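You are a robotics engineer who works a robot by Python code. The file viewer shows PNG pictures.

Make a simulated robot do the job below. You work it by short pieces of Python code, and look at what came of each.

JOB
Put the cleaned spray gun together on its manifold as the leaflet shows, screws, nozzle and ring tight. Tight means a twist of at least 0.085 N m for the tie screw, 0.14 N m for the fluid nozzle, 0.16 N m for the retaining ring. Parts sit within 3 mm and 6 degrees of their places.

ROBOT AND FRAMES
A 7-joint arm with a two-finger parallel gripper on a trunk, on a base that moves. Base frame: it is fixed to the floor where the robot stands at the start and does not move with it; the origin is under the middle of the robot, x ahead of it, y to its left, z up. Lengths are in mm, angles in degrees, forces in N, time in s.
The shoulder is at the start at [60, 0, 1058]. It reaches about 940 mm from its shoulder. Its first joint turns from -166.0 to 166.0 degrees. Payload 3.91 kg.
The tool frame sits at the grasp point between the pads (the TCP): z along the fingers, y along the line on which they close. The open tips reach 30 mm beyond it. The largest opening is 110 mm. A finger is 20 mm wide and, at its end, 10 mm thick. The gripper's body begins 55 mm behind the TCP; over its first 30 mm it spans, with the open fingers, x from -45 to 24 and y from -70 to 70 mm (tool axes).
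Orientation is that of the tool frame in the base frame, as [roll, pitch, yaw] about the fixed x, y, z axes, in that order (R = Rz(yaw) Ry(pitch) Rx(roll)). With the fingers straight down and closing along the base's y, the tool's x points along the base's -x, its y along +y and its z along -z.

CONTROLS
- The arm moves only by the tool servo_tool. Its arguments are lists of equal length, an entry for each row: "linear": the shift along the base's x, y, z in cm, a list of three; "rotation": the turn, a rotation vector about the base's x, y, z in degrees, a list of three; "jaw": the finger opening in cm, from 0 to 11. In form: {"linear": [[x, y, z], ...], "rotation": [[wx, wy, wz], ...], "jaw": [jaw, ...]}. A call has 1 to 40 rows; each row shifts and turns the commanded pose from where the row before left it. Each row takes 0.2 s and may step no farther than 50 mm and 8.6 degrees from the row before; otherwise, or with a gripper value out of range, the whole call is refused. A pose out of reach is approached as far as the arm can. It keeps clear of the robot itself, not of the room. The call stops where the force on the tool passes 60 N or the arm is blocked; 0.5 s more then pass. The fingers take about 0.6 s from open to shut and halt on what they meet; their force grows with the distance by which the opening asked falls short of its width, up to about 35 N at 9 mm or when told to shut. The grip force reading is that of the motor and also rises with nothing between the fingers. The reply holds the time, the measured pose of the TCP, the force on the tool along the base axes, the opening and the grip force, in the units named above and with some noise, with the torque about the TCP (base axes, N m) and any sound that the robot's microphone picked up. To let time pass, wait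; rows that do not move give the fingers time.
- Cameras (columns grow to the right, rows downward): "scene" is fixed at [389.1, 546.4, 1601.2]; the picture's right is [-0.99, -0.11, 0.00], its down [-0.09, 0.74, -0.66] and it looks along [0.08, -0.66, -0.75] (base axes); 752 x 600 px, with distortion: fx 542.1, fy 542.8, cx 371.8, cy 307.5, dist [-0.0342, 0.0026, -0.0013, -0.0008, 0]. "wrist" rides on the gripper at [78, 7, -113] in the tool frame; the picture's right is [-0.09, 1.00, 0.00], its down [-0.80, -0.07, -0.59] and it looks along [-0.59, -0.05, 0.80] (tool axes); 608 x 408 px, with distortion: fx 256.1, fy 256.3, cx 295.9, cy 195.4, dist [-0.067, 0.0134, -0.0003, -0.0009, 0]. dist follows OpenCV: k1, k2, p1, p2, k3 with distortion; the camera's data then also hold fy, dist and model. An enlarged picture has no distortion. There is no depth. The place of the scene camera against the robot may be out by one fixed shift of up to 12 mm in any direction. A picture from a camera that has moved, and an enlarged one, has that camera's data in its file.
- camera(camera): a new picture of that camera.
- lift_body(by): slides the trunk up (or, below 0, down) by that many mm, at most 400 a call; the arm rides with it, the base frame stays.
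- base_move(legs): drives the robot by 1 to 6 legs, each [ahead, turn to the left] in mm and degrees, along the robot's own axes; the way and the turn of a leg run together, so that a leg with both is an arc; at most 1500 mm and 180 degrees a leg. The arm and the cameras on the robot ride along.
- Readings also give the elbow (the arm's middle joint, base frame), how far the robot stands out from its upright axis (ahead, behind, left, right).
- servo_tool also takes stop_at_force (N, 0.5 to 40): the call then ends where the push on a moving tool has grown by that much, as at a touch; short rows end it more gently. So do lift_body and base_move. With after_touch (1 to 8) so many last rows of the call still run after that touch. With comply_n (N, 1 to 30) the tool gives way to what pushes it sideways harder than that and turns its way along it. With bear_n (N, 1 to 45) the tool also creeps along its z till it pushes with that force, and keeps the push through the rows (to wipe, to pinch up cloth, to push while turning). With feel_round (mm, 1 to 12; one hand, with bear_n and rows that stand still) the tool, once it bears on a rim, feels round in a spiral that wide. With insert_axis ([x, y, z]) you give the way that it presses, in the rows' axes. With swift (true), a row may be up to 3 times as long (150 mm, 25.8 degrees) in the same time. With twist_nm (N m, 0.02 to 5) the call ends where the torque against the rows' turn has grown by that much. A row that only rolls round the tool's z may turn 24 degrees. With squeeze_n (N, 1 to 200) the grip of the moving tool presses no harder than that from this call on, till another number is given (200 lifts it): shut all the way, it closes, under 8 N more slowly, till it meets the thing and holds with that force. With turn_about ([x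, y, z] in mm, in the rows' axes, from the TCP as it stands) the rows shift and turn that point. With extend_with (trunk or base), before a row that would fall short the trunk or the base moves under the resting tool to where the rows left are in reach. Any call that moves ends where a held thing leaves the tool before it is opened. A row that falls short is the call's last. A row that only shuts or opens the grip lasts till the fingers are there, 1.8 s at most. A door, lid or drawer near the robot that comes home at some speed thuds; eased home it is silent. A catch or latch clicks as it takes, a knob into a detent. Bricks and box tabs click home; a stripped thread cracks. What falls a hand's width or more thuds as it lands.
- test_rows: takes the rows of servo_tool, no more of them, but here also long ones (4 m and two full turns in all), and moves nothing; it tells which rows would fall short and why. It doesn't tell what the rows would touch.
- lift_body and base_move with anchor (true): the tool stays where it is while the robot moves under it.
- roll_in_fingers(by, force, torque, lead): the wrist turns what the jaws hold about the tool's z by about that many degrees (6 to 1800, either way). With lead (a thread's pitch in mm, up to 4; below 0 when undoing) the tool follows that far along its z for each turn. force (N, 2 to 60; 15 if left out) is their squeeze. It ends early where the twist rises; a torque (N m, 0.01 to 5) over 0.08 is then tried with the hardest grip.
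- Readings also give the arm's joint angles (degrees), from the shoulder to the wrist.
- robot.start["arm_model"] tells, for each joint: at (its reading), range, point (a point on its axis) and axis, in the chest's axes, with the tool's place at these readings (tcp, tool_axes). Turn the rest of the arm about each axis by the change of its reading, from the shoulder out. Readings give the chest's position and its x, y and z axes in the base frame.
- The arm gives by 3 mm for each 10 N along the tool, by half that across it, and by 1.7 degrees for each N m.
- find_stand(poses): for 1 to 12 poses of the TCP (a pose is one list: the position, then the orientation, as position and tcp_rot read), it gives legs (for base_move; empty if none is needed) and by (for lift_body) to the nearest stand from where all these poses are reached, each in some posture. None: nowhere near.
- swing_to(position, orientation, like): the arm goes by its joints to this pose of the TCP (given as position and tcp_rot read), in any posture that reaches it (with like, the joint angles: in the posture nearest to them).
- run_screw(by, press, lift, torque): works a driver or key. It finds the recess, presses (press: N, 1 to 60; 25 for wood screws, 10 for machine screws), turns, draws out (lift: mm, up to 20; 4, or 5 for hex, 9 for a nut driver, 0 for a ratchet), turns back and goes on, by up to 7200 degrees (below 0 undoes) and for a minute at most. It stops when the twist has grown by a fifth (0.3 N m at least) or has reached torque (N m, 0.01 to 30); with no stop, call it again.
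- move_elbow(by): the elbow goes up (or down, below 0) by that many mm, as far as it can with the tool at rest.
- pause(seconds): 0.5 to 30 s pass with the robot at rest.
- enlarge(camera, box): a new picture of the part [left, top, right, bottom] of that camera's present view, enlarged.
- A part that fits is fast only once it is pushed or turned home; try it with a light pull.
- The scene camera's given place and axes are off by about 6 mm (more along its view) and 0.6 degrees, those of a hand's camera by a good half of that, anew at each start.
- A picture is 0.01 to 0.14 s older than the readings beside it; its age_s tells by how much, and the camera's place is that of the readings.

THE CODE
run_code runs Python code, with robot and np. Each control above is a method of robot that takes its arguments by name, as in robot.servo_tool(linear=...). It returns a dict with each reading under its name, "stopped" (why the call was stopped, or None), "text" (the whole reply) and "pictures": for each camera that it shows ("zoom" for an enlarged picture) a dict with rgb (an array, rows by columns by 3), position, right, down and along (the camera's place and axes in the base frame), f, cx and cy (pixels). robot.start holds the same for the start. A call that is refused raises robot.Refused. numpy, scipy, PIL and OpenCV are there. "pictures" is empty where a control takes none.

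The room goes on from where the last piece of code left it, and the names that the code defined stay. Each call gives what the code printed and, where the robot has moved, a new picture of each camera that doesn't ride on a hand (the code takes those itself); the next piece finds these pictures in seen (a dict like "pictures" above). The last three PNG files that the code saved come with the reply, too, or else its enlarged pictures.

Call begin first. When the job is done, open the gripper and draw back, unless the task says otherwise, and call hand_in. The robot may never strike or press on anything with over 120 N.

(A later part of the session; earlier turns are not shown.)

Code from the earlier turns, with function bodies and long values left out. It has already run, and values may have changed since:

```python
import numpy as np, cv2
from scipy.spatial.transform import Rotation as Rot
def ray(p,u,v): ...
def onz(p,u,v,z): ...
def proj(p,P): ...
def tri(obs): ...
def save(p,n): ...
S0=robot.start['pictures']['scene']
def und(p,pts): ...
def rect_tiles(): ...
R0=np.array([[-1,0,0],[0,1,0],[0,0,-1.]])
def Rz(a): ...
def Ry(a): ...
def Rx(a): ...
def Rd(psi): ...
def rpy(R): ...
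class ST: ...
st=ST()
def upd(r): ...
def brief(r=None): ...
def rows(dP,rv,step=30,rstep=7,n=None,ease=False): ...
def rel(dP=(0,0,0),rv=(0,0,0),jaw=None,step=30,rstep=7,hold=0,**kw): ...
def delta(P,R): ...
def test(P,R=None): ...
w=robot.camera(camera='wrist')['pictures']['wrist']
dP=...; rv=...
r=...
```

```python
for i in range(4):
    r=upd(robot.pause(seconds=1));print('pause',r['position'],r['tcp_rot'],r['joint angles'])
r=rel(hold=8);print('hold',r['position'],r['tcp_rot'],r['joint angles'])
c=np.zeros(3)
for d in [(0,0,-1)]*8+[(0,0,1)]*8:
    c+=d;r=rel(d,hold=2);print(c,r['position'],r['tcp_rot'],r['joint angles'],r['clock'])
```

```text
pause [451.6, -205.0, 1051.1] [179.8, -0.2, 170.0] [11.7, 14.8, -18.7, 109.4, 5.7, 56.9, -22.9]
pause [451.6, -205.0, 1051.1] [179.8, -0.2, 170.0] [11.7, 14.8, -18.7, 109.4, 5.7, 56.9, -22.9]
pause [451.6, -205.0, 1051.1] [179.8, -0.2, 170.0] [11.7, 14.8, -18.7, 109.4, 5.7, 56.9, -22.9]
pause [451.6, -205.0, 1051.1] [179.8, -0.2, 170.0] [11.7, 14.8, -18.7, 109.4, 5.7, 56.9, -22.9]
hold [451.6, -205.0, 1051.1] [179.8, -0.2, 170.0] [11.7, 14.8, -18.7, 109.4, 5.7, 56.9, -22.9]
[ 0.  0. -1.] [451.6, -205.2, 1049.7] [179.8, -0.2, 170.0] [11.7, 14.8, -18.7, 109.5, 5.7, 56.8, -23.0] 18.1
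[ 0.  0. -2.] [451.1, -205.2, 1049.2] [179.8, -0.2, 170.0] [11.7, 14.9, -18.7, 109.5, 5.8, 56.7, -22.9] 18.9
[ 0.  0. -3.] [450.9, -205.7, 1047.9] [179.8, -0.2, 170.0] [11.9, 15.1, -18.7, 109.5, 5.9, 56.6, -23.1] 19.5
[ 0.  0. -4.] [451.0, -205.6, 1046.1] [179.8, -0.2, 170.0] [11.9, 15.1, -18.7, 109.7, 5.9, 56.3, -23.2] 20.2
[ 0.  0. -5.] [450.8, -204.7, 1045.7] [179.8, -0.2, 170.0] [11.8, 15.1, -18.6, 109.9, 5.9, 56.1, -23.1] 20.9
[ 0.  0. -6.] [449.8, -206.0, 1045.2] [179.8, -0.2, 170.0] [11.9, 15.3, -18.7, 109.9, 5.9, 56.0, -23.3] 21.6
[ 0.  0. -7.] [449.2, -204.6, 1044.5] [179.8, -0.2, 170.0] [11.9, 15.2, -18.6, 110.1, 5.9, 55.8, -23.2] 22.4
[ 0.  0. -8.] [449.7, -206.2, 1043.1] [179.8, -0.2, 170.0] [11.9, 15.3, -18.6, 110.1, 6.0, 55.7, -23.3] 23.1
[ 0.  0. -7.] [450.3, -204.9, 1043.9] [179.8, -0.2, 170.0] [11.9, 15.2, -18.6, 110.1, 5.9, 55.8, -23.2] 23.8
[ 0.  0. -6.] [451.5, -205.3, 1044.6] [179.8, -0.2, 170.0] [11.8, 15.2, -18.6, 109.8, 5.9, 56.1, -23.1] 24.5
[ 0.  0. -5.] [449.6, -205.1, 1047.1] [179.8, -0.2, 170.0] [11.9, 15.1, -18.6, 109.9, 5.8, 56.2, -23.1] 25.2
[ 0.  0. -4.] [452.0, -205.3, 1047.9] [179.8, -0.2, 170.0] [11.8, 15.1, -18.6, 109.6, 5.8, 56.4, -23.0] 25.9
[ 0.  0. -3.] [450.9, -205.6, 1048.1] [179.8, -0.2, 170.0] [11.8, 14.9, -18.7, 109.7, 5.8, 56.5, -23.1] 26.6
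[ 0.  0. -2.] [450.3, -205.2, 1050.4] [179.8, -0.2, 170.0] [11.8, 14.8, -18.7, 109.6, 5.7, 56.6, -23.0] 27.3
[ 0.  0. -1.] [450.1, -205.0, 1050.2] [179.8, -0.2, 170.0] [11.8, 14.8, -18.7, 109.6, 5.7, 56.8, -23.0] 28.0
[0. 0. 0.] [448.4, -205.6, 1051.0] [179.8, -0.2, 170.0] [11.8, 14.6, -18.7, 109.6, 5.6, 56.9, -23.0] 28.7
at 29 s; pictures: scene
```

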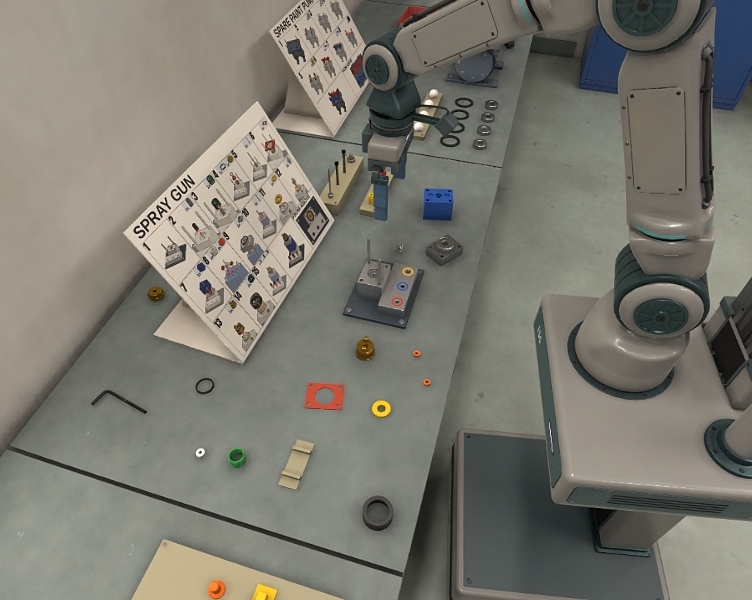

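```python
for b in [-1,-1,-2,-5,-0.5,10,-20,20]:
    r=upd(robot.lift_body(by=b));print(b,r['position'],r['tcp_rot'],r['joint angles'],r['chest position'],r['clock'])
r=upd(robot.lift_body(by=-10,stop_at_force=3));brief();print(r['text'])
r=upd(robot.lift_body(by=10,stop_at_force=3));brief()
```

```text
-1 [449.6, -203.8, 1050.8] [179.8, -0.2, 170.0] [11.8, 14.7, -18.7, 109.7, 5.7, 56.8, -23.0] [-0.4, -0.7, 1058.1] 29.3
-1 [449.5, -203.8, 1050.8] [179.8, -0.2, 170.0] [11.8, 14.7, -18.7, 109.7, 5.7, 56.8, -23.0] [-0.5, -0.7, 1058.1] 29.8
-2 [449.8, -205.2, 1048.5] [179.9, -0.1, 170.0] [11.6, 14.5, -19.0, 109.6, 5.7, 57.0, -23.0] [0.7, 1.4, 1055.1] 30.4
-5 [449.2, -204.7, 1043.4] [179.8, -0.2, 170.0] [11.4, 14.7, -19.2, 109.5, 5.8, 56.9, -23.1] [0.4, -0.5, 1051.3] 31.1
-0.5 [449.1, -204.8, 1043.0] [179.8, -0.2, 170.0] [11.4, 14.7, -19.2, 109.6, 5.8, 56.9, -23.2] [0.3, -0.5, 1051.4] 31.6
10 [449.4, -205.3, 1051.7] [179.8, -0.2, 170.1] [11.6, 14.6, -18.9, 109.4, 5.7, 57.2, -23.0] [-0.9, 0.5, 1055.9] 32.4
-20 [449.0, -205.3, 1031.9] [179.9, -0.1, 170.1] [11.7, 14.5, -18.7, 109.4, 5.6, 57.0, -22.9] [-0.3, 0.0, 1038.3] 33.3
20 [449.9, -206.3, 1052.6] [179.8, -0.2, 170.0] [11.6, 14.5, -18.9, 109.2, 5.6, 57.4, -23.0] [0.4, -0.6, 1056.3] 34.3
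t=35.4 P=[449.2, -204.8, 1042.4] rot=[179.8, -0.2, 170.0] F=[-0.3, -0.5, 0.3] T=[0.0, -0.01, -0.01] w=110.3 g=0.1 J=[11.5, 14.9, -19.1, 109.7, 5.9, 56.6, -23.2]  
clock: 35.4
position: [449.2, -204.8, 1042.4]
tcp_rot: [179.8, -0.2, 170.0]
force: [-0.3, -0.5, 0.3]
ft_torque: [0.0, -0.01, -0.01]
width: 110.3
gripper_force: 0.1
joint angles: [11.5, 14.9, -19.1, 109.7, 5.9, 56.6, -23.2]
elbow: [186.4, -39.9, 1410.7]
trunk travel left (down, up): [-494.0, 116.0]
robot x, y, heading: [2.1, -1.3, -0.0]
stands out: [508.0, 250.0, 258.0, 277.0]
chest position: [-0.0, -0.1, 1052.4]
chest axes: [[1.0, 0.0, -0.0001], [0.0, 1.0, 0.0], [0.0001, 0.0, 1.0]]
t=36.8 P=[449.4, -205.8, 1051.2] rot=[179.8, -0.2, 170.0] F=[-0.7, 0.0, 0.5] T=[-0.01, -0.02, -0.02] w=110.3 g=0.1 J=[11.5, 14.7, -19.1, 109.4, 5.8, 57.0, -23.2]
at 37 s; pictures: scene
```

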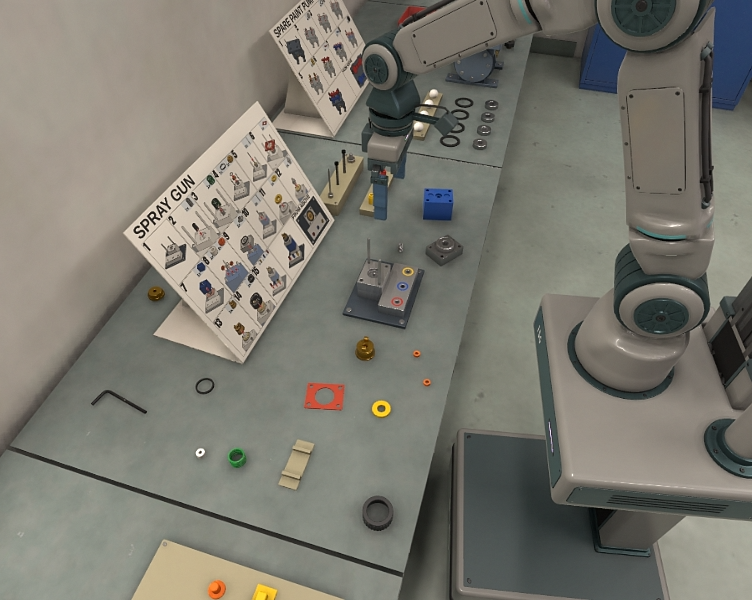

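```python
def wz(box):
    return robot.enlarge(camera='wrist',box=[float(b) for b in box])['pictures']['zoom']
def wcam(): return robot.camera(camera='wrist')['pictures']['wrist']
def blob(z,col):
    im=z['rgb'].astype(float);R_,G_,B_=im[...,0],im[...,1],im[...,2]
    m={'r':R_-np.maximum(G_,B_),'b':B_-np.maximum(R_,G_),'y':np.minimum(R_,G_)-B_}[col]
    t=np.percentile(m,99.7)*0.55
    mask=(m>t).astype(np.uint8)
    cs,_=cv2.findContours(mask,cv2.RETR_EXTERNAL,cv2.CHAIN_APPROX_NONE);c=max(cs,key=cv2.contourArea)
    return cv2.fitEllipse(c)
c=np.zeros(3);out=[]
for d in [(0,0,0)]+[(0,0.5,0)]*6+[(0,-0.5,0)]*6+[(0.5,0,0)]*4+[(-0.5,0,0)]*4+[(0,20,0),(0,-20,0),(0,-20,0),(0,20,0),(20,0,0),(-20,0,0),(0,0,20),(0,0,-20)]:
    c+=d;r=rel(d,hold=1);z=wz([250,20,370,110])
    e=blob(z,'b')
    o,dd=ray(z,*e[0]);v=dd*(z['position'][2]-841)/-dd[2]
    print(c,np.round(e[0],1),r['position'],z['position'].round(1),(-v[:2]).round(2))
save(z,'a.png');print({k:(v if k!='rgb' else v.shape) for k,v in z.items()})
```

```text
[0. 0. 0.] [302.  166.8] [449.3, -205.8, 1051.5] [ 372.7 -185.9 1165.2] [-44.44  -5.7 ]
[0.  0.5 0. ] [302.  166.6] [449.3, -205.8, 1051.5] [ 372.7 -185.9 1165.2] [-44.45  -5.7 ]
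[0. 1. 0.] [302.  166.8] [449.3, -205.8, 1051.4] [ 372.7 -185.9 1165.2] [-44.44  -5.71]
[0.  1.5 0. ] [298.5 168.2] [449.2, -205.5, 1050.3] [ 374.2 -185.1 1165.1] [-44.21  -4.75]
[0. 2. 0.] [296.1 169.4] [449.7, -204.8, 1052.1] [ 373.2 -183.8 1166.2] [-44.3   -4.23]
[0.  2.5 0. ] [292.5 169.7] [450.6, -201.9, 1051.9] [ 373.7 -182.5 1166.7] [-44.18  -2.88]
[0. 3. 0.] [291.2 170.6] [450.7, -201.8, 1051.8] [ 373.8 -182.5 1166.6] [-44.19  -2.58]
[0.  2.5 0. ] [293.6 169.4] [449.5, -202.7, 1053.0] [ 372.5 -183.3 1166. ] [-43.84  -3.35]
[0. 2. 0.] [294.8 169. ] [449.5, -202.8, 1053.0] [ 372.5 -183.3 1166. ] [-43.86  -3.65]
[0.  1.5 0. ] [294.8 169. ] [449.5, -202.8, 1053.0] [ 372.5 -183.3 1166.1] [-43.86  -3.63]
[0. 1. 0.] [298.7 166.9] [450.4, -204.4, 1052.0] [ 373.6 -185.6 1168.5] [-43.97  -4.7 ]
[0.  0.5 0. ] [299.7 165.8] [450.5, -204.5, 1052.0] [ 373.6 -185.7 1168.5] [-43.82  -4.96]
[0. 0. 0.] [303.2 164.1] [450.0, -205.9, 1052.7] [ 374.4 -185.9 1167. ] [-42.95  -6.78]
[0.5 0.  0. ] [303.2 164.2] [449.9, -205.8, 1052.7] [ 374.4 -185.9 1167. ] [-42.96  -6.71]
[1. 0. 0.] [299.7 162.6] [451.7, -205.7, 1053.8] [ 374.8 -185.  1166.2] [-42.4   -5.21]
[1.5 0.  0. ] [298.4 161.8] [451.7, -205.7, 1053.8] [ 374.8 -185.  1166.2] [-42.12  -4.95]
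[2. 0. 0.] [300.8 159.9] [451.8, -205.2, 1053.0] [ 374.9 -185.5 1166.7] [-41.95  -5.65]
[1.5 0.  0. ] [299.5 161. ] [451.4, -205.9, 1052.7] [ 375.  -185.5 1165.9] [-41.94  -5.33]
[1. 0. 0.] [299.8 160.2] [451.4, -206.0, 1052.9] [ 375.  -185.5 1166.1] [-41.9   -5.38]
[0.5 0.  0. ] [301.  164.4] [451.0, -206.7, 1053.5] [ 374.1 -185.1 1166.4] [-43.25  -5.48]
[0. 0. 0.] [301.5 167.2] [449.5, -205.5, 1052.9] [ 374.3 -184.7 1165.6] [-44.06  -5.24]
[ 0. 20.  0.] [230.1 186.2] [450.6, -185.3, 1052.2] [ 374.8 -165.3 1165.2] [-42.84  13.7 ]
[0. 0. 0.] [296.2 168. ] [449.7, -203.5, 1052.9] [ 374.4 -183.4 1166.6] [-43.96  -4.77]
[  0. -20.   0.] [372.  148.3] [448.7, -226.0, 1052.7] [ 372.1 -204.6 1167.1] [-44.48 -24.78]
[0. 0. 0.] [303.6 172.8] [447.3, -205.2, 1052.1] [ 371.2 -185.8 1165.2] [-44.94  -5.41]
[20.  0.  0.] [288.7  90.6] [466.8, -206.1, 1051.8] [ 390.5 -187.3 1165.2] [-26.88  -6.28]
[0. 0. 0.] [301.1 168.6] [449.2, -206.0, 1050.7] [ 372.  -185.7 1163.9] [-44.5   -4.99]
[ 0.  0. 20.] [298.6 157.5] [449.1, -206.0, 1071.3] [ 372.2 -185.8 1185.5] [-43.74  -6.08]
[0. 0. 0.] [299.  171.3] [449.6, -204.5, 1050.1] [ 372.2 -183.9 1165.4] [-44.78  -4.79]
{'position': array([ 372.2, -183.9, 1165.4]), 'right': array([0.2615, 0.9652, 0.0031]), 'down': array([ 0.7773, -0.2125,  0.5922]), 'along': array([ 0.5722, -0.1525, -0.8057]), 'f': 1097.4, 'cx': 240.2, 'cy': 778.1, 'age_s': 0.082, 'rgb': (410, 608, 3)}
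at 54 s; pictures: scene, a.png
```

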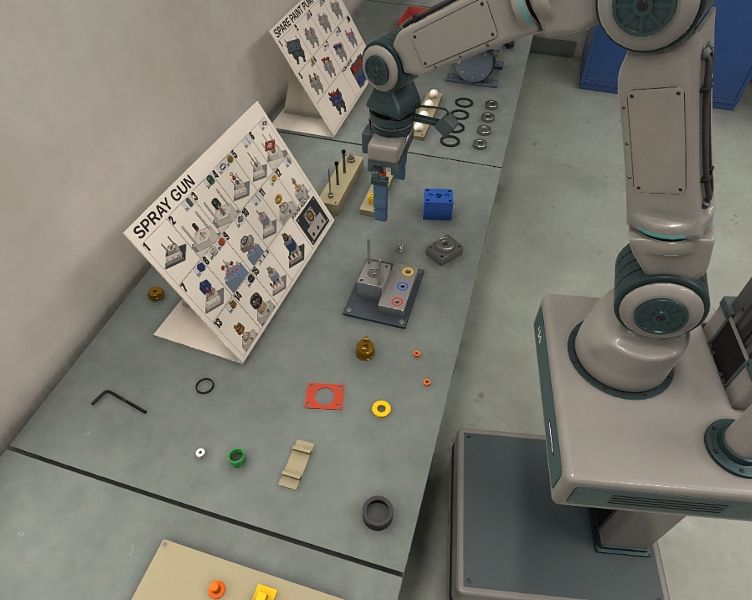

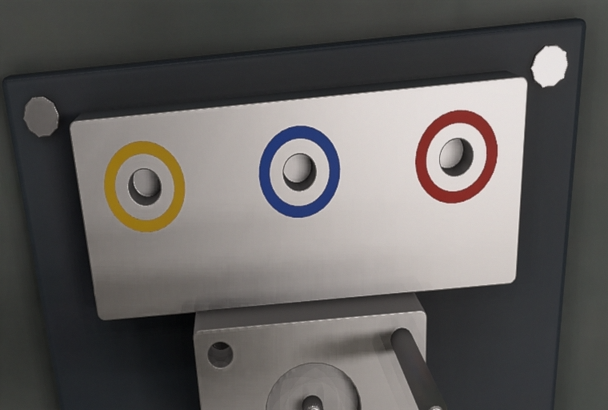

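```python
import pickle
st.C=np.array([449.7,-205.0,1051.5]); st.CR=st.R.copy()
def blend(r,g=0.2):
    st.C=st.C+g*(st.P-st.C)
    st.CR=Rot.from_rotvec(g*Rot.from_matrix(st.R@st.CR.T).as_rotvec()).as_matrix()@st.CR
def mv(dP=(0,0,0),rv=(0,0,0),g=0.0,**kw):
    dP=np.array(dP,float);rv=np.array(rv,float)
    r=rel(dP,rv,**kw)
    st.C=st.C+dP; st.CR=Rot.from_rotvec(rv,degrees=True).as_matrix()@st.CR
    if r['stopped']:
        if np.linalg.norm(dP)>0:
            u=dP/np.linalg.norm(dP); st.C=st.C+u*((st.P-st.C)@u)
        if np.linalg.norm(rv)>0:
            u=rv/np.linalg.norm(rv); e=Rot.from_matrix(st.R@st.CR.T).as_rotvec(); st.CR=Rot.from_rotvec(u*(e@u)).as_matrix()@st.CR
    elif g>0: blend(r,g)
    if np.linalg.norm(st.C-st.P)>5: print('!! off',(st.P-st.C).round(1),r['stopped'])
    return r
def go(P=None,R=None,g=None,**kw):
    dP=np.zeros(3) if P is None else np.array(P,float)-st.C
    rv=np.zeros(3) if R is None else Rot.from_matrix(R@st.CR.T).as_rotvec(degrees=True)
    if g is None: g=0.15 if (np.linalg.norm(dP)>25 or np.linalg.norm(rv)>10) else 0
    kw.setdefault('hold',2)
    return mv(dP,rv,g=g,**kw)
def camR(p): return np.stack([p['right'],p['down'],p['along']],1)
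# nominal hand-eye
Rtc0=np.stack([[-0.09,1.00,0.00],[-0.80,-0.07,-0.59],[-0.59,-0.05,0.80]],1)
views=[]
def zoom_at(P,half=50,base=None):
    base=base or wcam()
    u,v=proj(base,P)[0]; hw=max(half,50.7); hh=hw*408/608
    u=np.clip(u,hw,608-hw); v=np.clip(v,hh,408-hh)
    return wz([u-hw,v-hh,u+hw,v+hh])
FE={'y':(404.5,-223.5,841),'b':(411.3,-184,841),'r':(418,-143,841),'m':(472,-204,850)}
def capture():
    b=wcam(); tiles=[zoom_at(P,60,b) for P in FE.values()]
    views.append(dict(b=b,tiles=tiles,P=st.P.copy(),R=st.R.copy(),C=st.C.copy(),CR=st.CR.copy(),J=st.r['joint angles']))
    print(len(views)-1,(st.P-st.C).round(1),Rot.from_matrix(st.R@st.CR.T).as_rotvec(degrees=True).round(2),(st.R.T@(b['position']-st.P)).round(1),Rot.from_matrix(st.R.T@camR(b)).as_rotvec(degrees=True).round(2),st.r['joint angles'])
for P,R in [((450,-195,1050),Rd(-10)),((455,-195,985),Rd(-10)),((455,-195,985),Rd(35)),((450,-195,985),Rd(80)),((440,-195,985),Rd(120)),((450,-195,1030),Rd(60)),((455,-195,1000),Rd(-10)),((455,-195,985),Rd(-55)),((450,-195,985),Rd(-100)),((440,-195,985),Rd(-145)),((440,-195,1030),Rd(-100))]:
    r=go(P,R,g=0)
    if r['stopped']: brief();break
    capture()
save(np.vstack([np.hstack([views[i]['b']['rgb'] for i in (1,3)]),np.hstack([views[i]['b']['rgb'] for i in (4,9)])]),'a.png')
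save(np.vstack([np.hstack([t['rgb'][:408] for t in views[1]['tiles'][:2]]),np.hstack([t['rgb'][:408] for t in views[1]['tiles'][2:]])]),'b.png')
```

```text
0 [-2.1 -0.3 -1.1] [-0.28 -0.46 -0.  ] [  77.7    6.9 -115.2] [-27.55 -30.21  91.45] [10.6, 13.6, -18.5, 111.1, 5.1, 55.6, -21.4]
1 [-1.6 -0.2  1.7] [-0.27 -0.36 -0.  ] [  79.4    7.1 -112.6] [-27.66 -30.13  91.62] [11.8, 19.5, -17.2, 114.9, 7.8, 46.2, -23.4]
2 [ 0.4 -1.4 -0.3] [ 0.01 -0.36 -0.1 ] [  79.9    7.8 -113.8] [-27.73 -30.05  91.54] [20.0, 19.4, -7.6, 114.5, 3.8, 46.0, -64.8]
3 [ 1.1 -0.6  1.2] [ 0.08 -0.12 -0.1 ] [  78.4    8.3 -112.7] [-27.62 -30.3   91.32] [28.0, 18.7, 1.5, 115.2, -0.3, 46.0, -106.3]
4 [ 0.2  0.  -0.1] [ 0.17  0.1  -0.2 ] [  78.6    6.4 -115.5] [-27.66 -30.1   91.48] [35.2, 17.9, 9.3, 116.6, -3.8, 45.9, -143.4]
5 [-1.  -1.6  0.9] [ 0.07 -0.27 -0.2 ] [  78.6    6.1 -113.6] [-27.62 -30.18  91.36] [26.4, 14.7, -0.5, 112.2, 0.4, 52.8, -87.0]
6 [-1.4 -2.2 -0.8] [-0.23 -0.16 -0.2 ] [  78.4    6.9 -114.8] [-27.56 -30.28  91.51] [16.2, 18.1, -12.1, 113.9, 4.7, 48.2, -20.7]
7 [-1.2 -1.7  0.5] [-0.25  0.19 -0.1 ] [  79.8    7.6 -114.1] [-27.73 -30.23  91.43] [9.0, 20.2, -20.5, 114.5, 9.0, 46.9, 20.6]
8 [-0.2 -0.2  1.5] [-0.23  0.45 -0.  ] [  77.     7.1 -115.1] [-27.52 -29.95  91.55] [-0.2, 21.6, -32.1, 114.9, 15.1, 47.8, 59.6]
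9 [ 0.9 -0.7 -0.1] [ 0.25  0.17 -0.3 ] [  78.3    5.3 -114. ] [-27.59 -30.13  91.47] [-8.2, 22.7, -42.4, 116.7, 20.5, 48.3, 99.3]
10 [0.8 1.3 0.1] [-0.08  0.12 -0.3 ] [  76.4    6.  -113.3] [-27.74 -30.14  91.25] [-2.8, 16.3, -34.8, 113.8, 11.3, 53.3, 62.3]
at 73 s; pictures: scene, a.png, b.png
```

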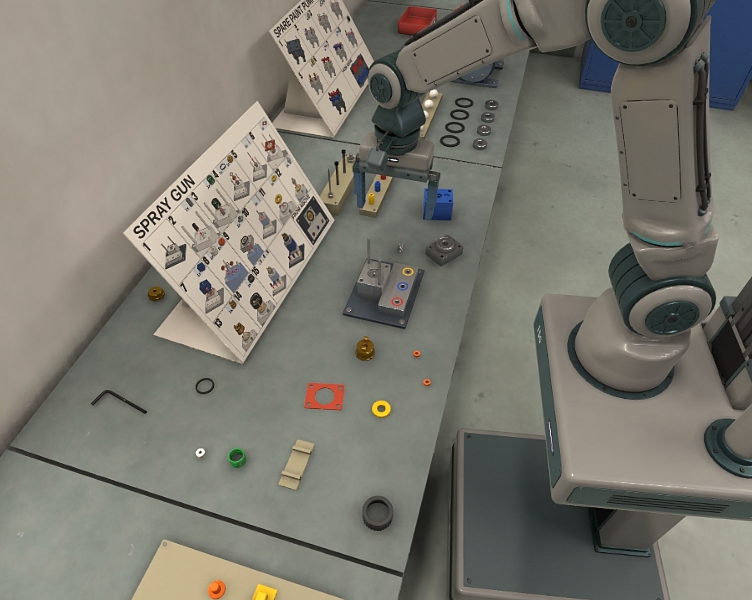

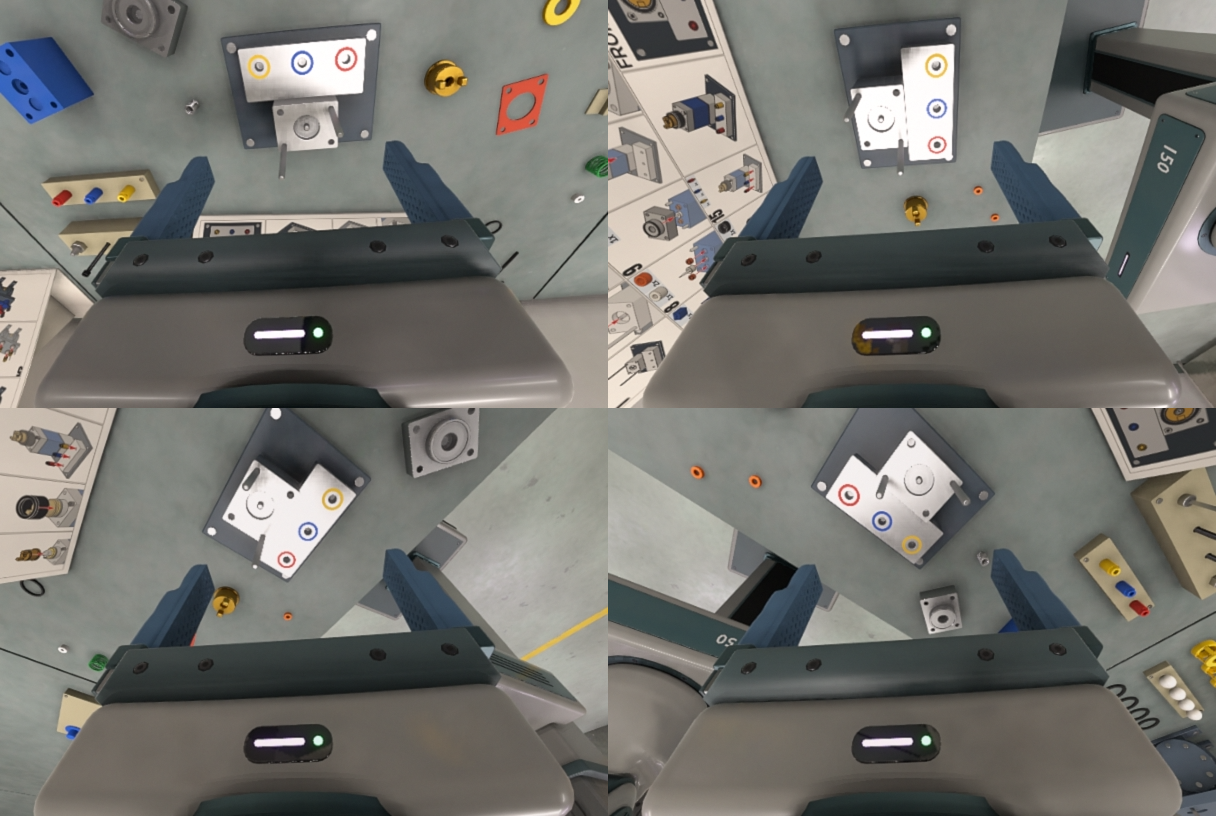

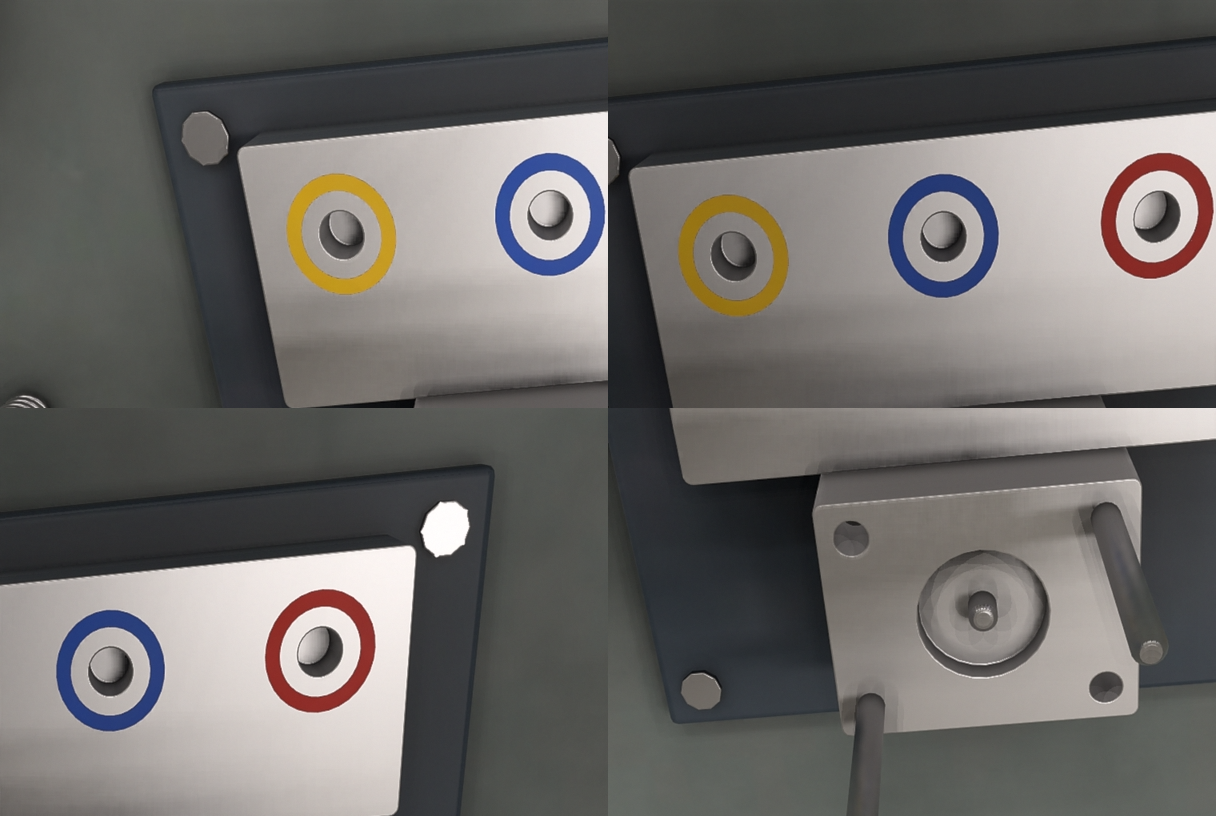

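```python
from scipy.optimize import least_squares
from scipy import ndimage as ndi
def wp(p,pos,R):
    q=dict(p);q['position']=np.array(pos,float);q['right'],q['down'],q['along']=R[:,0],R[:,1],R[:,2];return q
def samp(p,P):
    sh=P.shape[:-1];uv=proj(p,P.reshape(-1,3)).reshape(*sh,2).astype(np.float32)
    im=cv2.remap(p['rgb'],uv[...,0],uv[...,1],cv2.INTER_CUBIC,borderMode=cv2.BORDER_CONSTANT)
    h,w_=p['rgb'].shape[:2]
    ok=(uv[...,0]>1)&(uv[...,0]<w_-2)&(uv[...,1]>1)&(uv[...,1]<h-2)
    return im,ok
def ortho(ps,c,half=40,n=600,grid=10,marks=()):
    # top view: picture up = +x, picture left = +y
    if isinstance(ps,dict): ps=[ps]
    s=2*half/n;a=(np.arange(n)-n/2+.5)*s
    P=np.stack([c[0]-a[:,None]+0*a[None,:],c[1]-a[None,:]+0*a[:,None],np.full((n,n),float(c[2]))],-1)
    out=np.zeros((n,n,3),np.uint8)
    for p in ps[::-1]:
        im,ok=samp(p,P);out[ok]=im[ok]
    px=lambda x,y:(int(round(((c[1]-y)/s+n/2-.5)*16)),int(round(((c[0]-x)/s+n/2-.5)*16)))
    if grid:
        for x in np.arange(np.ceil((c[0]-half)/grid)*grid,c[0]+half,grid):
            v=px(x,0)[1]//16;cv2.line(out,(0,v),(8,v),(0,255,0),1);cv2.putText(out,f'{x:.0f}',(10,v+4),0,0.4,(0,255,0),1,cv2.LINE_AA)
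        for y in np.arange(np.ceil((c[1]-half)/grid)*grid,c[1]+half,grid):
            u=px(0,y)[0]//16;cv2.line(out,(u,0),(u,8),(0,255,0),1);cv2.putText(out,f'{y:.0f}',(u-14,20),0,0.4,(0,255,0),1,cv2.LINE_AA)
    for m in marks:
        cv2.circle(out,px(m[0],m[1]),int(round(m[2]/s*16)),(255,0,255),1,cv2.LINE_AA,4)
    return out
def fitc(p,c,r,w=1.5,pol=0,ang=None,fixr=False,it=3,mode='rgb',tol=0.15):
    c=np.array(c,float).copy();info=None
    th=np.radians(np.arange(0,360,3.) if ang is None else np.array(ang,float))
    for k in range(it):
        ww=w if k==0 else max(0.45,w/(2*k+0.5))
        rs=np.arange(max(0.05,r-ww-.3),r+ww+.3,0.03)
        P=np.stack([c[0]+np.cos(th)[:,None]*rs,c[1]+np.sin(th)[:,None]*rs,np.full((len(th),len(rs)),c[2])],-1)
        im,ok=samp(p,P);im=im.astype(float)
        if mode=='sat': im=(im.max(-1)-im.min(-1))[...,None]
        g=ndi.gaussian_filter1d(im,3,axis=1,order=1)
        g=np.linalg.norm(g,axis=-1) if pol==0 else pol*g.mean(-1)
        g[:,:8]=-1e9;g[:,-8:]=-1e9
        i=g.argmax(1);s=g.max(1);good=ok.all(1)&(s>max(0.25,0.15*np.percentile(s,80)))&(i>8)&(i<len(rs)-9)
        if good.sum()<8: return None
        X=P[np.arange(len(th)),i][good][:,:2]
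        # ransac
        best=None;rng=np.random.default_rng(0)
        for _ in range(150):
            a=X[rng.choice(len(X),3,replace=False)];A=2*(a[1:]-a[0]);
            if abs(np.linalg.det(A))<1e-3: continue
            cc=np.linalg.solve(A,(a[1:]**2).sum(1)-(a[0]**2).sum());rr=np.linalg.norm(a[0]-cc)
            if abs(rr-r)>(0.25+0.03*r if fixr else ww): continue
            n_=(abs(np.linalg.norm(X-cc,axis=1)-rr)<tol).sum()
            if best is None or n_>best[0]: best=(n_,cc,rr)
        if best is None: return None
        inl=abs(np.linalg.norm(X-best[1],axis=1)-best[2])<tol*1.5
        f=lambda q:np.linalg.norm(X[inl]-q[:2],axis=1)-(r if fixr else q[2])
        q=least_squares(f,[*best[1],best[2]],loss='soft_l1',f_scale=0.05).x
        c[:2]=q[:2]
        if not fixr: r=q[2]
        info=(inl.sum()/len(th),float(np.std(f(q))))
    return dict(c=c,r=float(r),frac=round(float(info[0]),2),sd=round(info[1],3))
ims=[ortho(views[i]['tiles'],(445,-190,850),80,600) for i in (1,3,8,9)]
save(np.vstack([np.hstack(ims[:2]),np.hstack(ims[2:])]),'a.png')
```

```text
at 73 s; pictures: a.png
```

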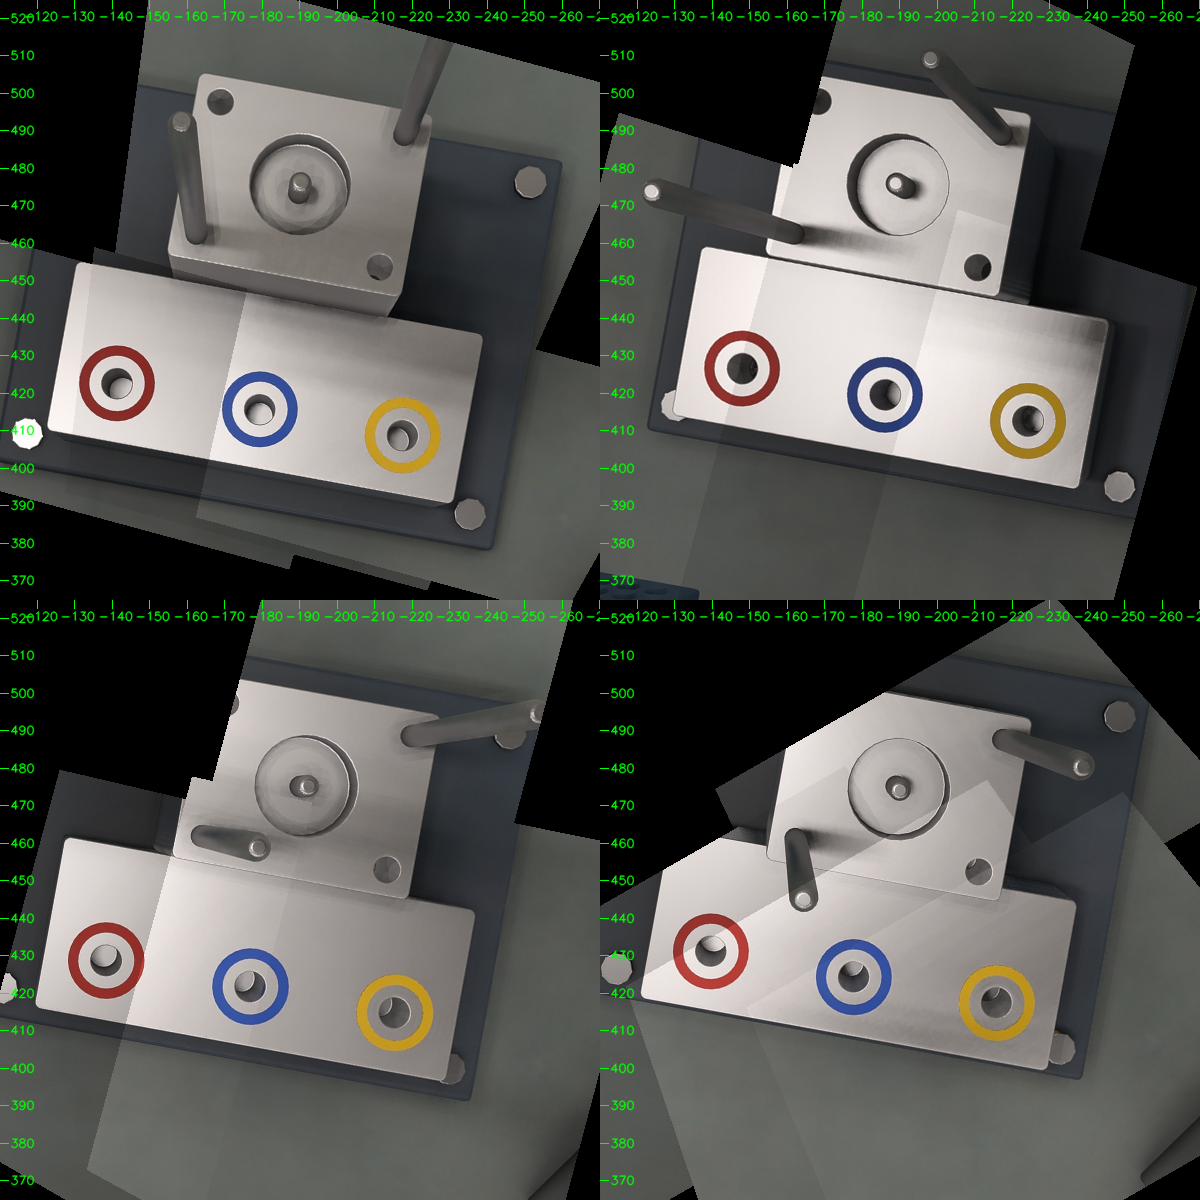

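```python
F0={'y':((414.5,-218,835),10.5),'b':((421.3,-179,835),10.5),'r':((428.2,-139.7,835),10.5),'pk':((475.3,-190.2,850),13.4),'h1':((497.6,-169,850),3.55),'h2':((453.2,-211.2,850),3.55)}
def best_tile(ts,c):
    return min(ts,key=lambda t:np.abs((proj(t,c)[0]-[304,204])/[304,204]).max())
def fit_any(t,c,r,search=3.0,**kw):
    # coarse search then refine
    th=np.radians(np.arange(0,360,6.));best=None
    half=r+search+2;n=int(2*half/0.1)
    o=ortho(t,c,half,n,grid=0).astype(np.float32);o=cv2.GaussianBlur(o,(0,0),2)
    gx=cv2.Sobel(o,cv2.CV_32F,1,0);gy=cv2.Sobel(o,cv2.CV_32F,0,1);g=np.sqrt((gx**2+gy**2).sum(-1))**0.5
    m=int(2*(r+1)/0.1)|1;k=np.zeros((m,m),np.float32);cv2.circle(k,(m//2,m//2),int(round(r/0.1)),1,3)
    s=cv2.filter2D(g,-1,k);a=(np.arange(n)-n/2+.5)*2*half/n
    s[np.hypot(a[:,None],a[None,:])>search]=0
    i,j=np.unravel_index(s.argmax(),s.shape)
    return fitc(t,(c[0]-a[i],c[1]-a[j],c[2]),r,w=kw.pop('w',0.8),**kw)
obs=[]
for i,v in enumerate(views):
    line=f'{i}: '
    for k,(c,r_) in F0.items():
        t=best_tile(v['tiles'],c);f=fit_any(t,c,r_)
        if f and f['frac']>0.6:
            o,d=ray(t,*proj(t,f['c'])[0]);obs.append((i,k,camR(t).T@d,f['r']/np.linalg.norm(f['c']-o)))
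            line+=f"{k} {f['c'][:2].round(1)} r{f['r']:.2f} {f['frac']} | "
    print(line)
```

```text
0: y [ 411.5 -220.9] r10.80 1.0 | b [ 418.9 -180.2] r10.77 1.0 | r [ 426.2 -139.5] r10.75 1.0 | pk [ 476.4 -190.4] r13.64 0.95 | h1 [ 498.6 -169. ] r3.55 1.0 | h2 [ 454.5 -211.9] r3.47 1.0 | 
1: y [ 410.9 -220. ] r10.73 1.0 | b [ 418.3 -179.6] r10.70 1.0 | r [ 425.6 -139.2] r10.69 1.0 | pk [ 475.7 -190. ] r13.48 1.0 | h1 [ 497.8 -168.8] r3.54 1.0 | h2 [ 453.7 -211.3] r3.47 1.0 | 
2: b [ 417.8 -180. ] r10.73 1.0 | r [ 425.2 -139.5] r10.72 1.0 | pk [ 475.2 -189.4] r13.67 0.98 | h1 [ 497.5 -168. ] r3.56 1.0 | h2 [ 453.2 -210.7] r3.59 1.0 | 
3: y [ 411.8 -221.3] r10.74 1.0 | b [ 419.2 -180.8] r10.70 1.0 | r [ 426.6 -140.5] r10.70 1.0 | pk [ 475.7 -189.5] r13.69 0.92 | h2 [ 453.6 -210.8] r3.64 1.0 | 
4: y [ 411.9 -220.7] r10.79 1.0 | b [ 419.3 -180.1] r10.75 1.0 | r [ 426.8 -139.5] r10.75 1.0 | pk [ 475.3 -188.8] r13.73 0.93 | h1 [ 497.6 -167.4] r3.64 1.0 | h2 [ 453.1 -210.2] r3.65 1.0 | 
5: y [ 411.4 -221.7] r10.76 1.0 | b [ 418.8 -181.1] r10.73 1.0 | r [ 426.1 -140.6] r10.72 1.0 | pk [ 475.8 -190.1] r13.67 0.93 | h1 [ 498.  -168.7] r3.58 1.0 | h2 [ 453.8 -211.4] r3.61 1.0 | 
6: y [ 412.  -221.3] r10.81 1.0 | b [ 419.4 -180.7] r10.77 1.0 | r [ 426.8 -140. ] r10.76 1.0 | pk [ 477.2 -191.1] r13.58 1.0 | h1 [ 499.3 -169.7] r3.55 1.0 | h2 [ 455.  -212.5] r3.49 1.0 | 
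7: y [ 412.3 -220.1] r10.72 1.0 | b [ 419.6 -179.5] r10.74 1.0 | r [ 426.9 -138.9] r10.72 1.0 | pk [ 476.5 -190.6] r13.62 0.93 | h1 [ 498.7 -169.2] r3.57 1.0 | h2 [ 454.5 -212. ] r3.56 0.96 | 
8: y [ 411.5 -221. ] r10.79 0.99 | b [ 419.  -180.2] r10.81 1.0 | r [ 426.3 -139.4] r10.81 1.0 | pk [ 475.3 -191.6] r13.73 0.94 | h2 [ 453.  -213.2] r3.58 0.97 | 
9: y [ 412.1 -219.4] r10.71 0.99 | b [ 419.3 -179. ] r10.72 1.0 | r [ 426.6 -138.6] r10.72 1.0 | pk [ 474.5 -189.7] r13.63 0.97 | h2 [ 452.4 -211. ] r3.57 0.97 | 
10: y [ 411.3 -220.6] r10.78 1.0 | b [ 418.7 -180. ] r10.76 1.0 | r [ 426.1 -139.4] r10.75 1.0 | pk [ 474.9 -191.2] r13.64 0.97 | h1 [ 497.1 -169.9] r3.61 0.64 | h2 [ 452.8 -212.6] r3.55 1.0 |
at 73 s; pictures: none, as the robot has not moved
```

```python
Rtc_n=Rot.from_matrix([v['R'].T@camR(v['b']) for v in views]).mean().as_matrix()
ttc_n=np.mean([v['R'].T@(v['b']['position']-v['P']) for v in views],0);print(ttc_n)
keys=list(F0);nv=len(views)
def rv2R(v): return Rot.from_rotvec(v,degrees=True).as_matrix()
def R2rv(R): return Rot.from_matrix(R).as_rotvec(degrees=True)
def unpack(x):
    he=x[:6];co=x[6:12];zz=x[12:14];xy=x[14:26].reshape(6,2);ps=x[26:].reshape(nv,6)
    F={k:np.array([*xy[j],zz[0] if j<3 else zz[1]]) for j,k in enumerate(keys)}
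    return he,co,F,ps
def res(x):
    he,co,F,ps=unpack(x);Rtc=rv2R(he[3:])@Rtc_n;ttc=ttc_n+he[:3];out=[he[:3]/3,he[3:]/0.5,co[:3]/2,co[3:]/0.5]
    cams=[]
    for v,q in zip(views,ps):
        P=v['P']+q[:3];R=rv2R(q[3:])@v['R']
        out+=[q[:3]/0.9,q[3:]/0.2,(P+R@ttc_n-v['b']['position'])/0.9,(P-v['C']-co[:3])/0.8,(R2rv(R@(v['CR']@rv2R(co[3:])).T))/0.2]
        cams.append((P+R@ttc,R@Rtc))
    for i,k,d,a in obs:
        o,Rc=cams[i];e=Rc.T@(F[k]-o);out.append((e-(e@d)*d)/(0.06 if k!='pk' else 0.15))
    return np.concatenate(out)
x0=np.concatenate([np.zeros(12),[835,850],np.ravel([F0[k][0][:2] for k in keys]),np.zeros(6*nv)])
s=least_squares(res,x0);he,co,F,ps=unpack(s.x)
cov=np.linalg.inv(s.jac.T@s.jac);print('sd',np.sqrt(np.diag(cov))[:16].round(2))
print(he.round(2),co.round(2));print({k:v.round(2) for k,v in F.items()});print(ps.round(2))
print('obs rms',np.sqrt(np.mean(s.fun[-3*len(obs):]**2)),s.cost)
for v,q in zip(views,ps): print((v['P']+q[:3]-v['C']).round(2),R2rv(rv2R(q[3:])@v['R']@v['CR'].T).round(2))
print(np.linalg.norm(F['y']-F['r']),np.degrees(np.arctan2(*(F['r']-F['y'])[[0,1]])),np.linalg.norm(F['h1']-F['h2']))
```

```text
[  78.39975313    6.87299546 -114.06109379]
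sd [0.64 0.72 3.   0.08 0.09 0.48 0.31 0.31 0.31 0.08 0.08 0.08 3.61 3.53
 0.42 0.44]
[ 1.51 -0.32  0.12 -0.08 -0.03  0.05] [-0.56 -0.69  0.32  0.18 -0.23  0.12]
{'y': array([ 411.06, -221.07,  829.45]), 'b': array([ 418.6 , -179.72,  829.45]), 'r': array([ 426.15, -138.36,  829.45]), 'pk': array([ 475.62, -190.06,  849.33]), 'h1': array([ 497.83, -168.69,  849.33]), 'h2': array([ 453.43, -211.45,  849.33])}
[[ 0.91 -0.26  1.01 -0.    0.05 -0.1 ]
 [-0.21  0.24 -0.61  0.07  0.03 -0.08]
 [-0.93  0.3  -0.07  0.01  0.01  0.01]
 [-1.21  0.63 -0.76  0.13 -0.08  0.15]
 [-0.11 -0.29  0.75  0.05 -0.01  0.03]
 [ 0.75  0.19 -0.15  0.06 -0.09  0.06]
 [-0.13  0.33  0.19 -0.05  0.03 -0.02]
 [-0.21  0.84  0.23  0.   -0.02 -0.06]
 [ 0.19 -0.86 -0.77  0.11 -0.19 -0.04]
 [-0.64  0.58  0.56 -0.07  0.02 -0.03]
 [-0.58 -1.75 -0.28 -0.12 -0.02  0.19]]
obs rms 0.30739966953488024 39.63963589675449
[-1.19 -0.56 -0.09] [-0.28 -0.41 -0.1 ]
[-1.81  0.04  1.09] [-0.19 -0.33 -0.08]
[-0.53 -1.1  -0.37] [ 0.02 -0.35 -0.09]
[-0.11  0.03  0.44] [ 0.22 -0.2   0.05]
[ 0.09 -0.29  0.65] [ 0.22  0.09 -0.17]
[-0.25 -1.41  0.75] [ 0.13 -0.36 -0.14]
[-1.53 -1.87 -0.61] [-0.28 -0.13 -0.22]
[-1.41 -0.86  0.73] [-0.25  0.17 -0.16]
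[-0.01 -1.06  0.73] [-0.11  0.26 -0.04]
[ 0.26 -0.12  0.46] [ 0.17  0.19 -0.33]
[ 0.22 -0.45 -0.18] [-0.2   0.1  -0.11]
84.08100256846797 10.339900488174662 61.64844749475082
at 73 s; pictures: none, as the robot has not moved
```

```python
Rtc=rv2R(he[3:])@Rtc_n;ttc=ttc_n+he[:3]
st.C=st.C+co[:3];st.CR=st.CR@rv2R(co[3:])
MY=-10.34;MC=F['pk'].copy();MZ=MC[2]
def M(x,y,z=0): return MC+Rz(MY)@np.array([x,y,z],float)
def Minv(P): return Rz(MY).T@(np.array(P,float)-MC)
print({k:Minv(v).round(2) for k,v in F.items()})
class View:
    def __init__(s):
        s.b=wcam();Rc=camR(s.b)@Rtc_n.T
        u,_,vt=np.linalg.svd(Rc);Rc=u@vt
        s.R=Rot.from_matrix([st.R,Rc,st.CR]).mean().as_matrix()
        Pc=s.b['position']-s.R@ttc_n
        s.P=(st.P+Pc+st.C)/3 if np.linalg.norm(st.C-st.P)<3.5 else (st.P+Pc)/2
        s.P0=s.P.copy();s.R0=s.R.copy();s.raw=[];s.w=st.r['width']
    def fix(s,p): return wp(p,s.P+s.R@ttc,s.R@Rtc)
    def tool(s,p): return wp(p,ttc,Rtc)
    def zoom(s,P,half=30):
        b=s.fix(s.b);d=(np.array(P,float)-b['position'])@b['along']
        z=zoom_at(P,half*256/d*608/408,b);s.raw.append(z);return s.fix(z)
    def tiles(s): return [s.fix(z) for z in s.raw]
    def T(s,p): return s.P+s.R@np.array(p,float)
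    def Ti(s,P): return s.R.T@(np.array(P,float)-s.P)
def jaw(w,sq=None,hold=1):
    kw={} if sq is None else {'squeeze_n':sq}
    st.jaw=w
    return upd(robot.servo_tool(linear=[[0,0,0]]*(1+hold),rotation=[[0,0,0]]*(1+hold),jaw=[w/10]*(1+hold),**kw))
go((450,-195,1030),Rd(MY));brief()
fz=[]
for w_ in [60,30,10,0]:
    jaw(w_);brief();v=View();z=wz([210,110,390,231]);fz.append((st.r['width'],v.tool(z)))
save(np.vstack([np.hstack([f[1]['rgb'][:408] for f in fz[:2]]),np.hstack([f[1]['rgb'][:408] for f in fz[2:]])]),'a.png')
def sz(P,half=60):
    u,v=proj(S0,P)[0];d=(np.array(P)-S0['position'])@S0['along'];hw=max(62.7,half*542/d);hh=hw*600/752
    u=np.clip(u,hw,752-hw);v=np.clip(v,hh,600-hh)
    return robot.enlarge(camera='scene',box=[float(u-hw),float(v-hh),float(u+hw),float(v+hh)])['pictures']['zoom']
save(sz(st.P+[0,0,90],200),'b.png')
```

```text
{'y': array([-57.95, -42.09, -19.88]), 'b': array([-5.794e+01, -5.000e-02, -1.988e+01]), 'r': array([-57.95,  41.99, -19.88]), 'pk': array([0., 0., 0.]), 'h1': array([18.02, 25.02,  0.  ]), 'h2': array([-17.98, -25.02,   0.  ])}
t=76.3 P=[450.2, -195.2, 1031.1] rot=[-179.9, 0.1, 169.7] F=[0.32, 0.24, 0.12] T=[0.0, 0.01, -0.03] w=110.3 g=0.0 J=[10.7, 15.4, -18.3, 112.3, 5.9, 53.0, -21.8]  ["joints allow a turn about the tool's z of: [250.0, -160.0]"]
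t=77.3 P=[450.3, -195.2, 1031.0] rot=[-179.9, 0.1, 169.7] F=[0.2, -0.24, 0.24] T=[0.02, 0.01, -0.01] w=59.6 g=0.1 J=[10.7, 15.5, -18.4, 112.3, 5.9, 52.9, -21.8]  ["joints allow a turn about the tool's z of: [250.0, -160.0]"]
t=78.1 P=[450.3, -195.1, 1030.9] rot=[-179.9, 0.1, 169.7] F=[-0.44, -0.19, 0.15] T=[0.01, 0.0, -0.01] w=30.6 g=0.0 J=[10.7, 15.5, -18.4, 112.3, 5.9, 52.9, -21.8]  ["joints allow a turn about the tool's z of: [250.0, -160.0]"]
t=78.9 P=[450.3, -195.1, 1030.8] rot=[-179.9, 0.1, 169.7] F=[-0.07, -0.04, 0.05] T=[0.03, -0.01, 0.0] w=9.1 g=0.0 J=[10.7, 15.5, -18.4, 112.3, 5.9, 52.9, -21.8]  ["joints allow a turn about the tool's z of: [250.0, -160.0]"]
t=79.7 P=[450.4, -195.1, 1030.7] rot=[-179.9, 0.1, 169.7] F=[-0.07, -0.12, -0.28] T=[0.05, 0.01, -0.01] w=0.1 g=27.3 J=[10.7, 15.5, -18.4, 112.3, 5.9, 52.9, -21.8]  ["joints allow a turn about the tool's z of: [250.0, -160.0]"]
at 80 s; pictures: scene, a.png, b.png
```

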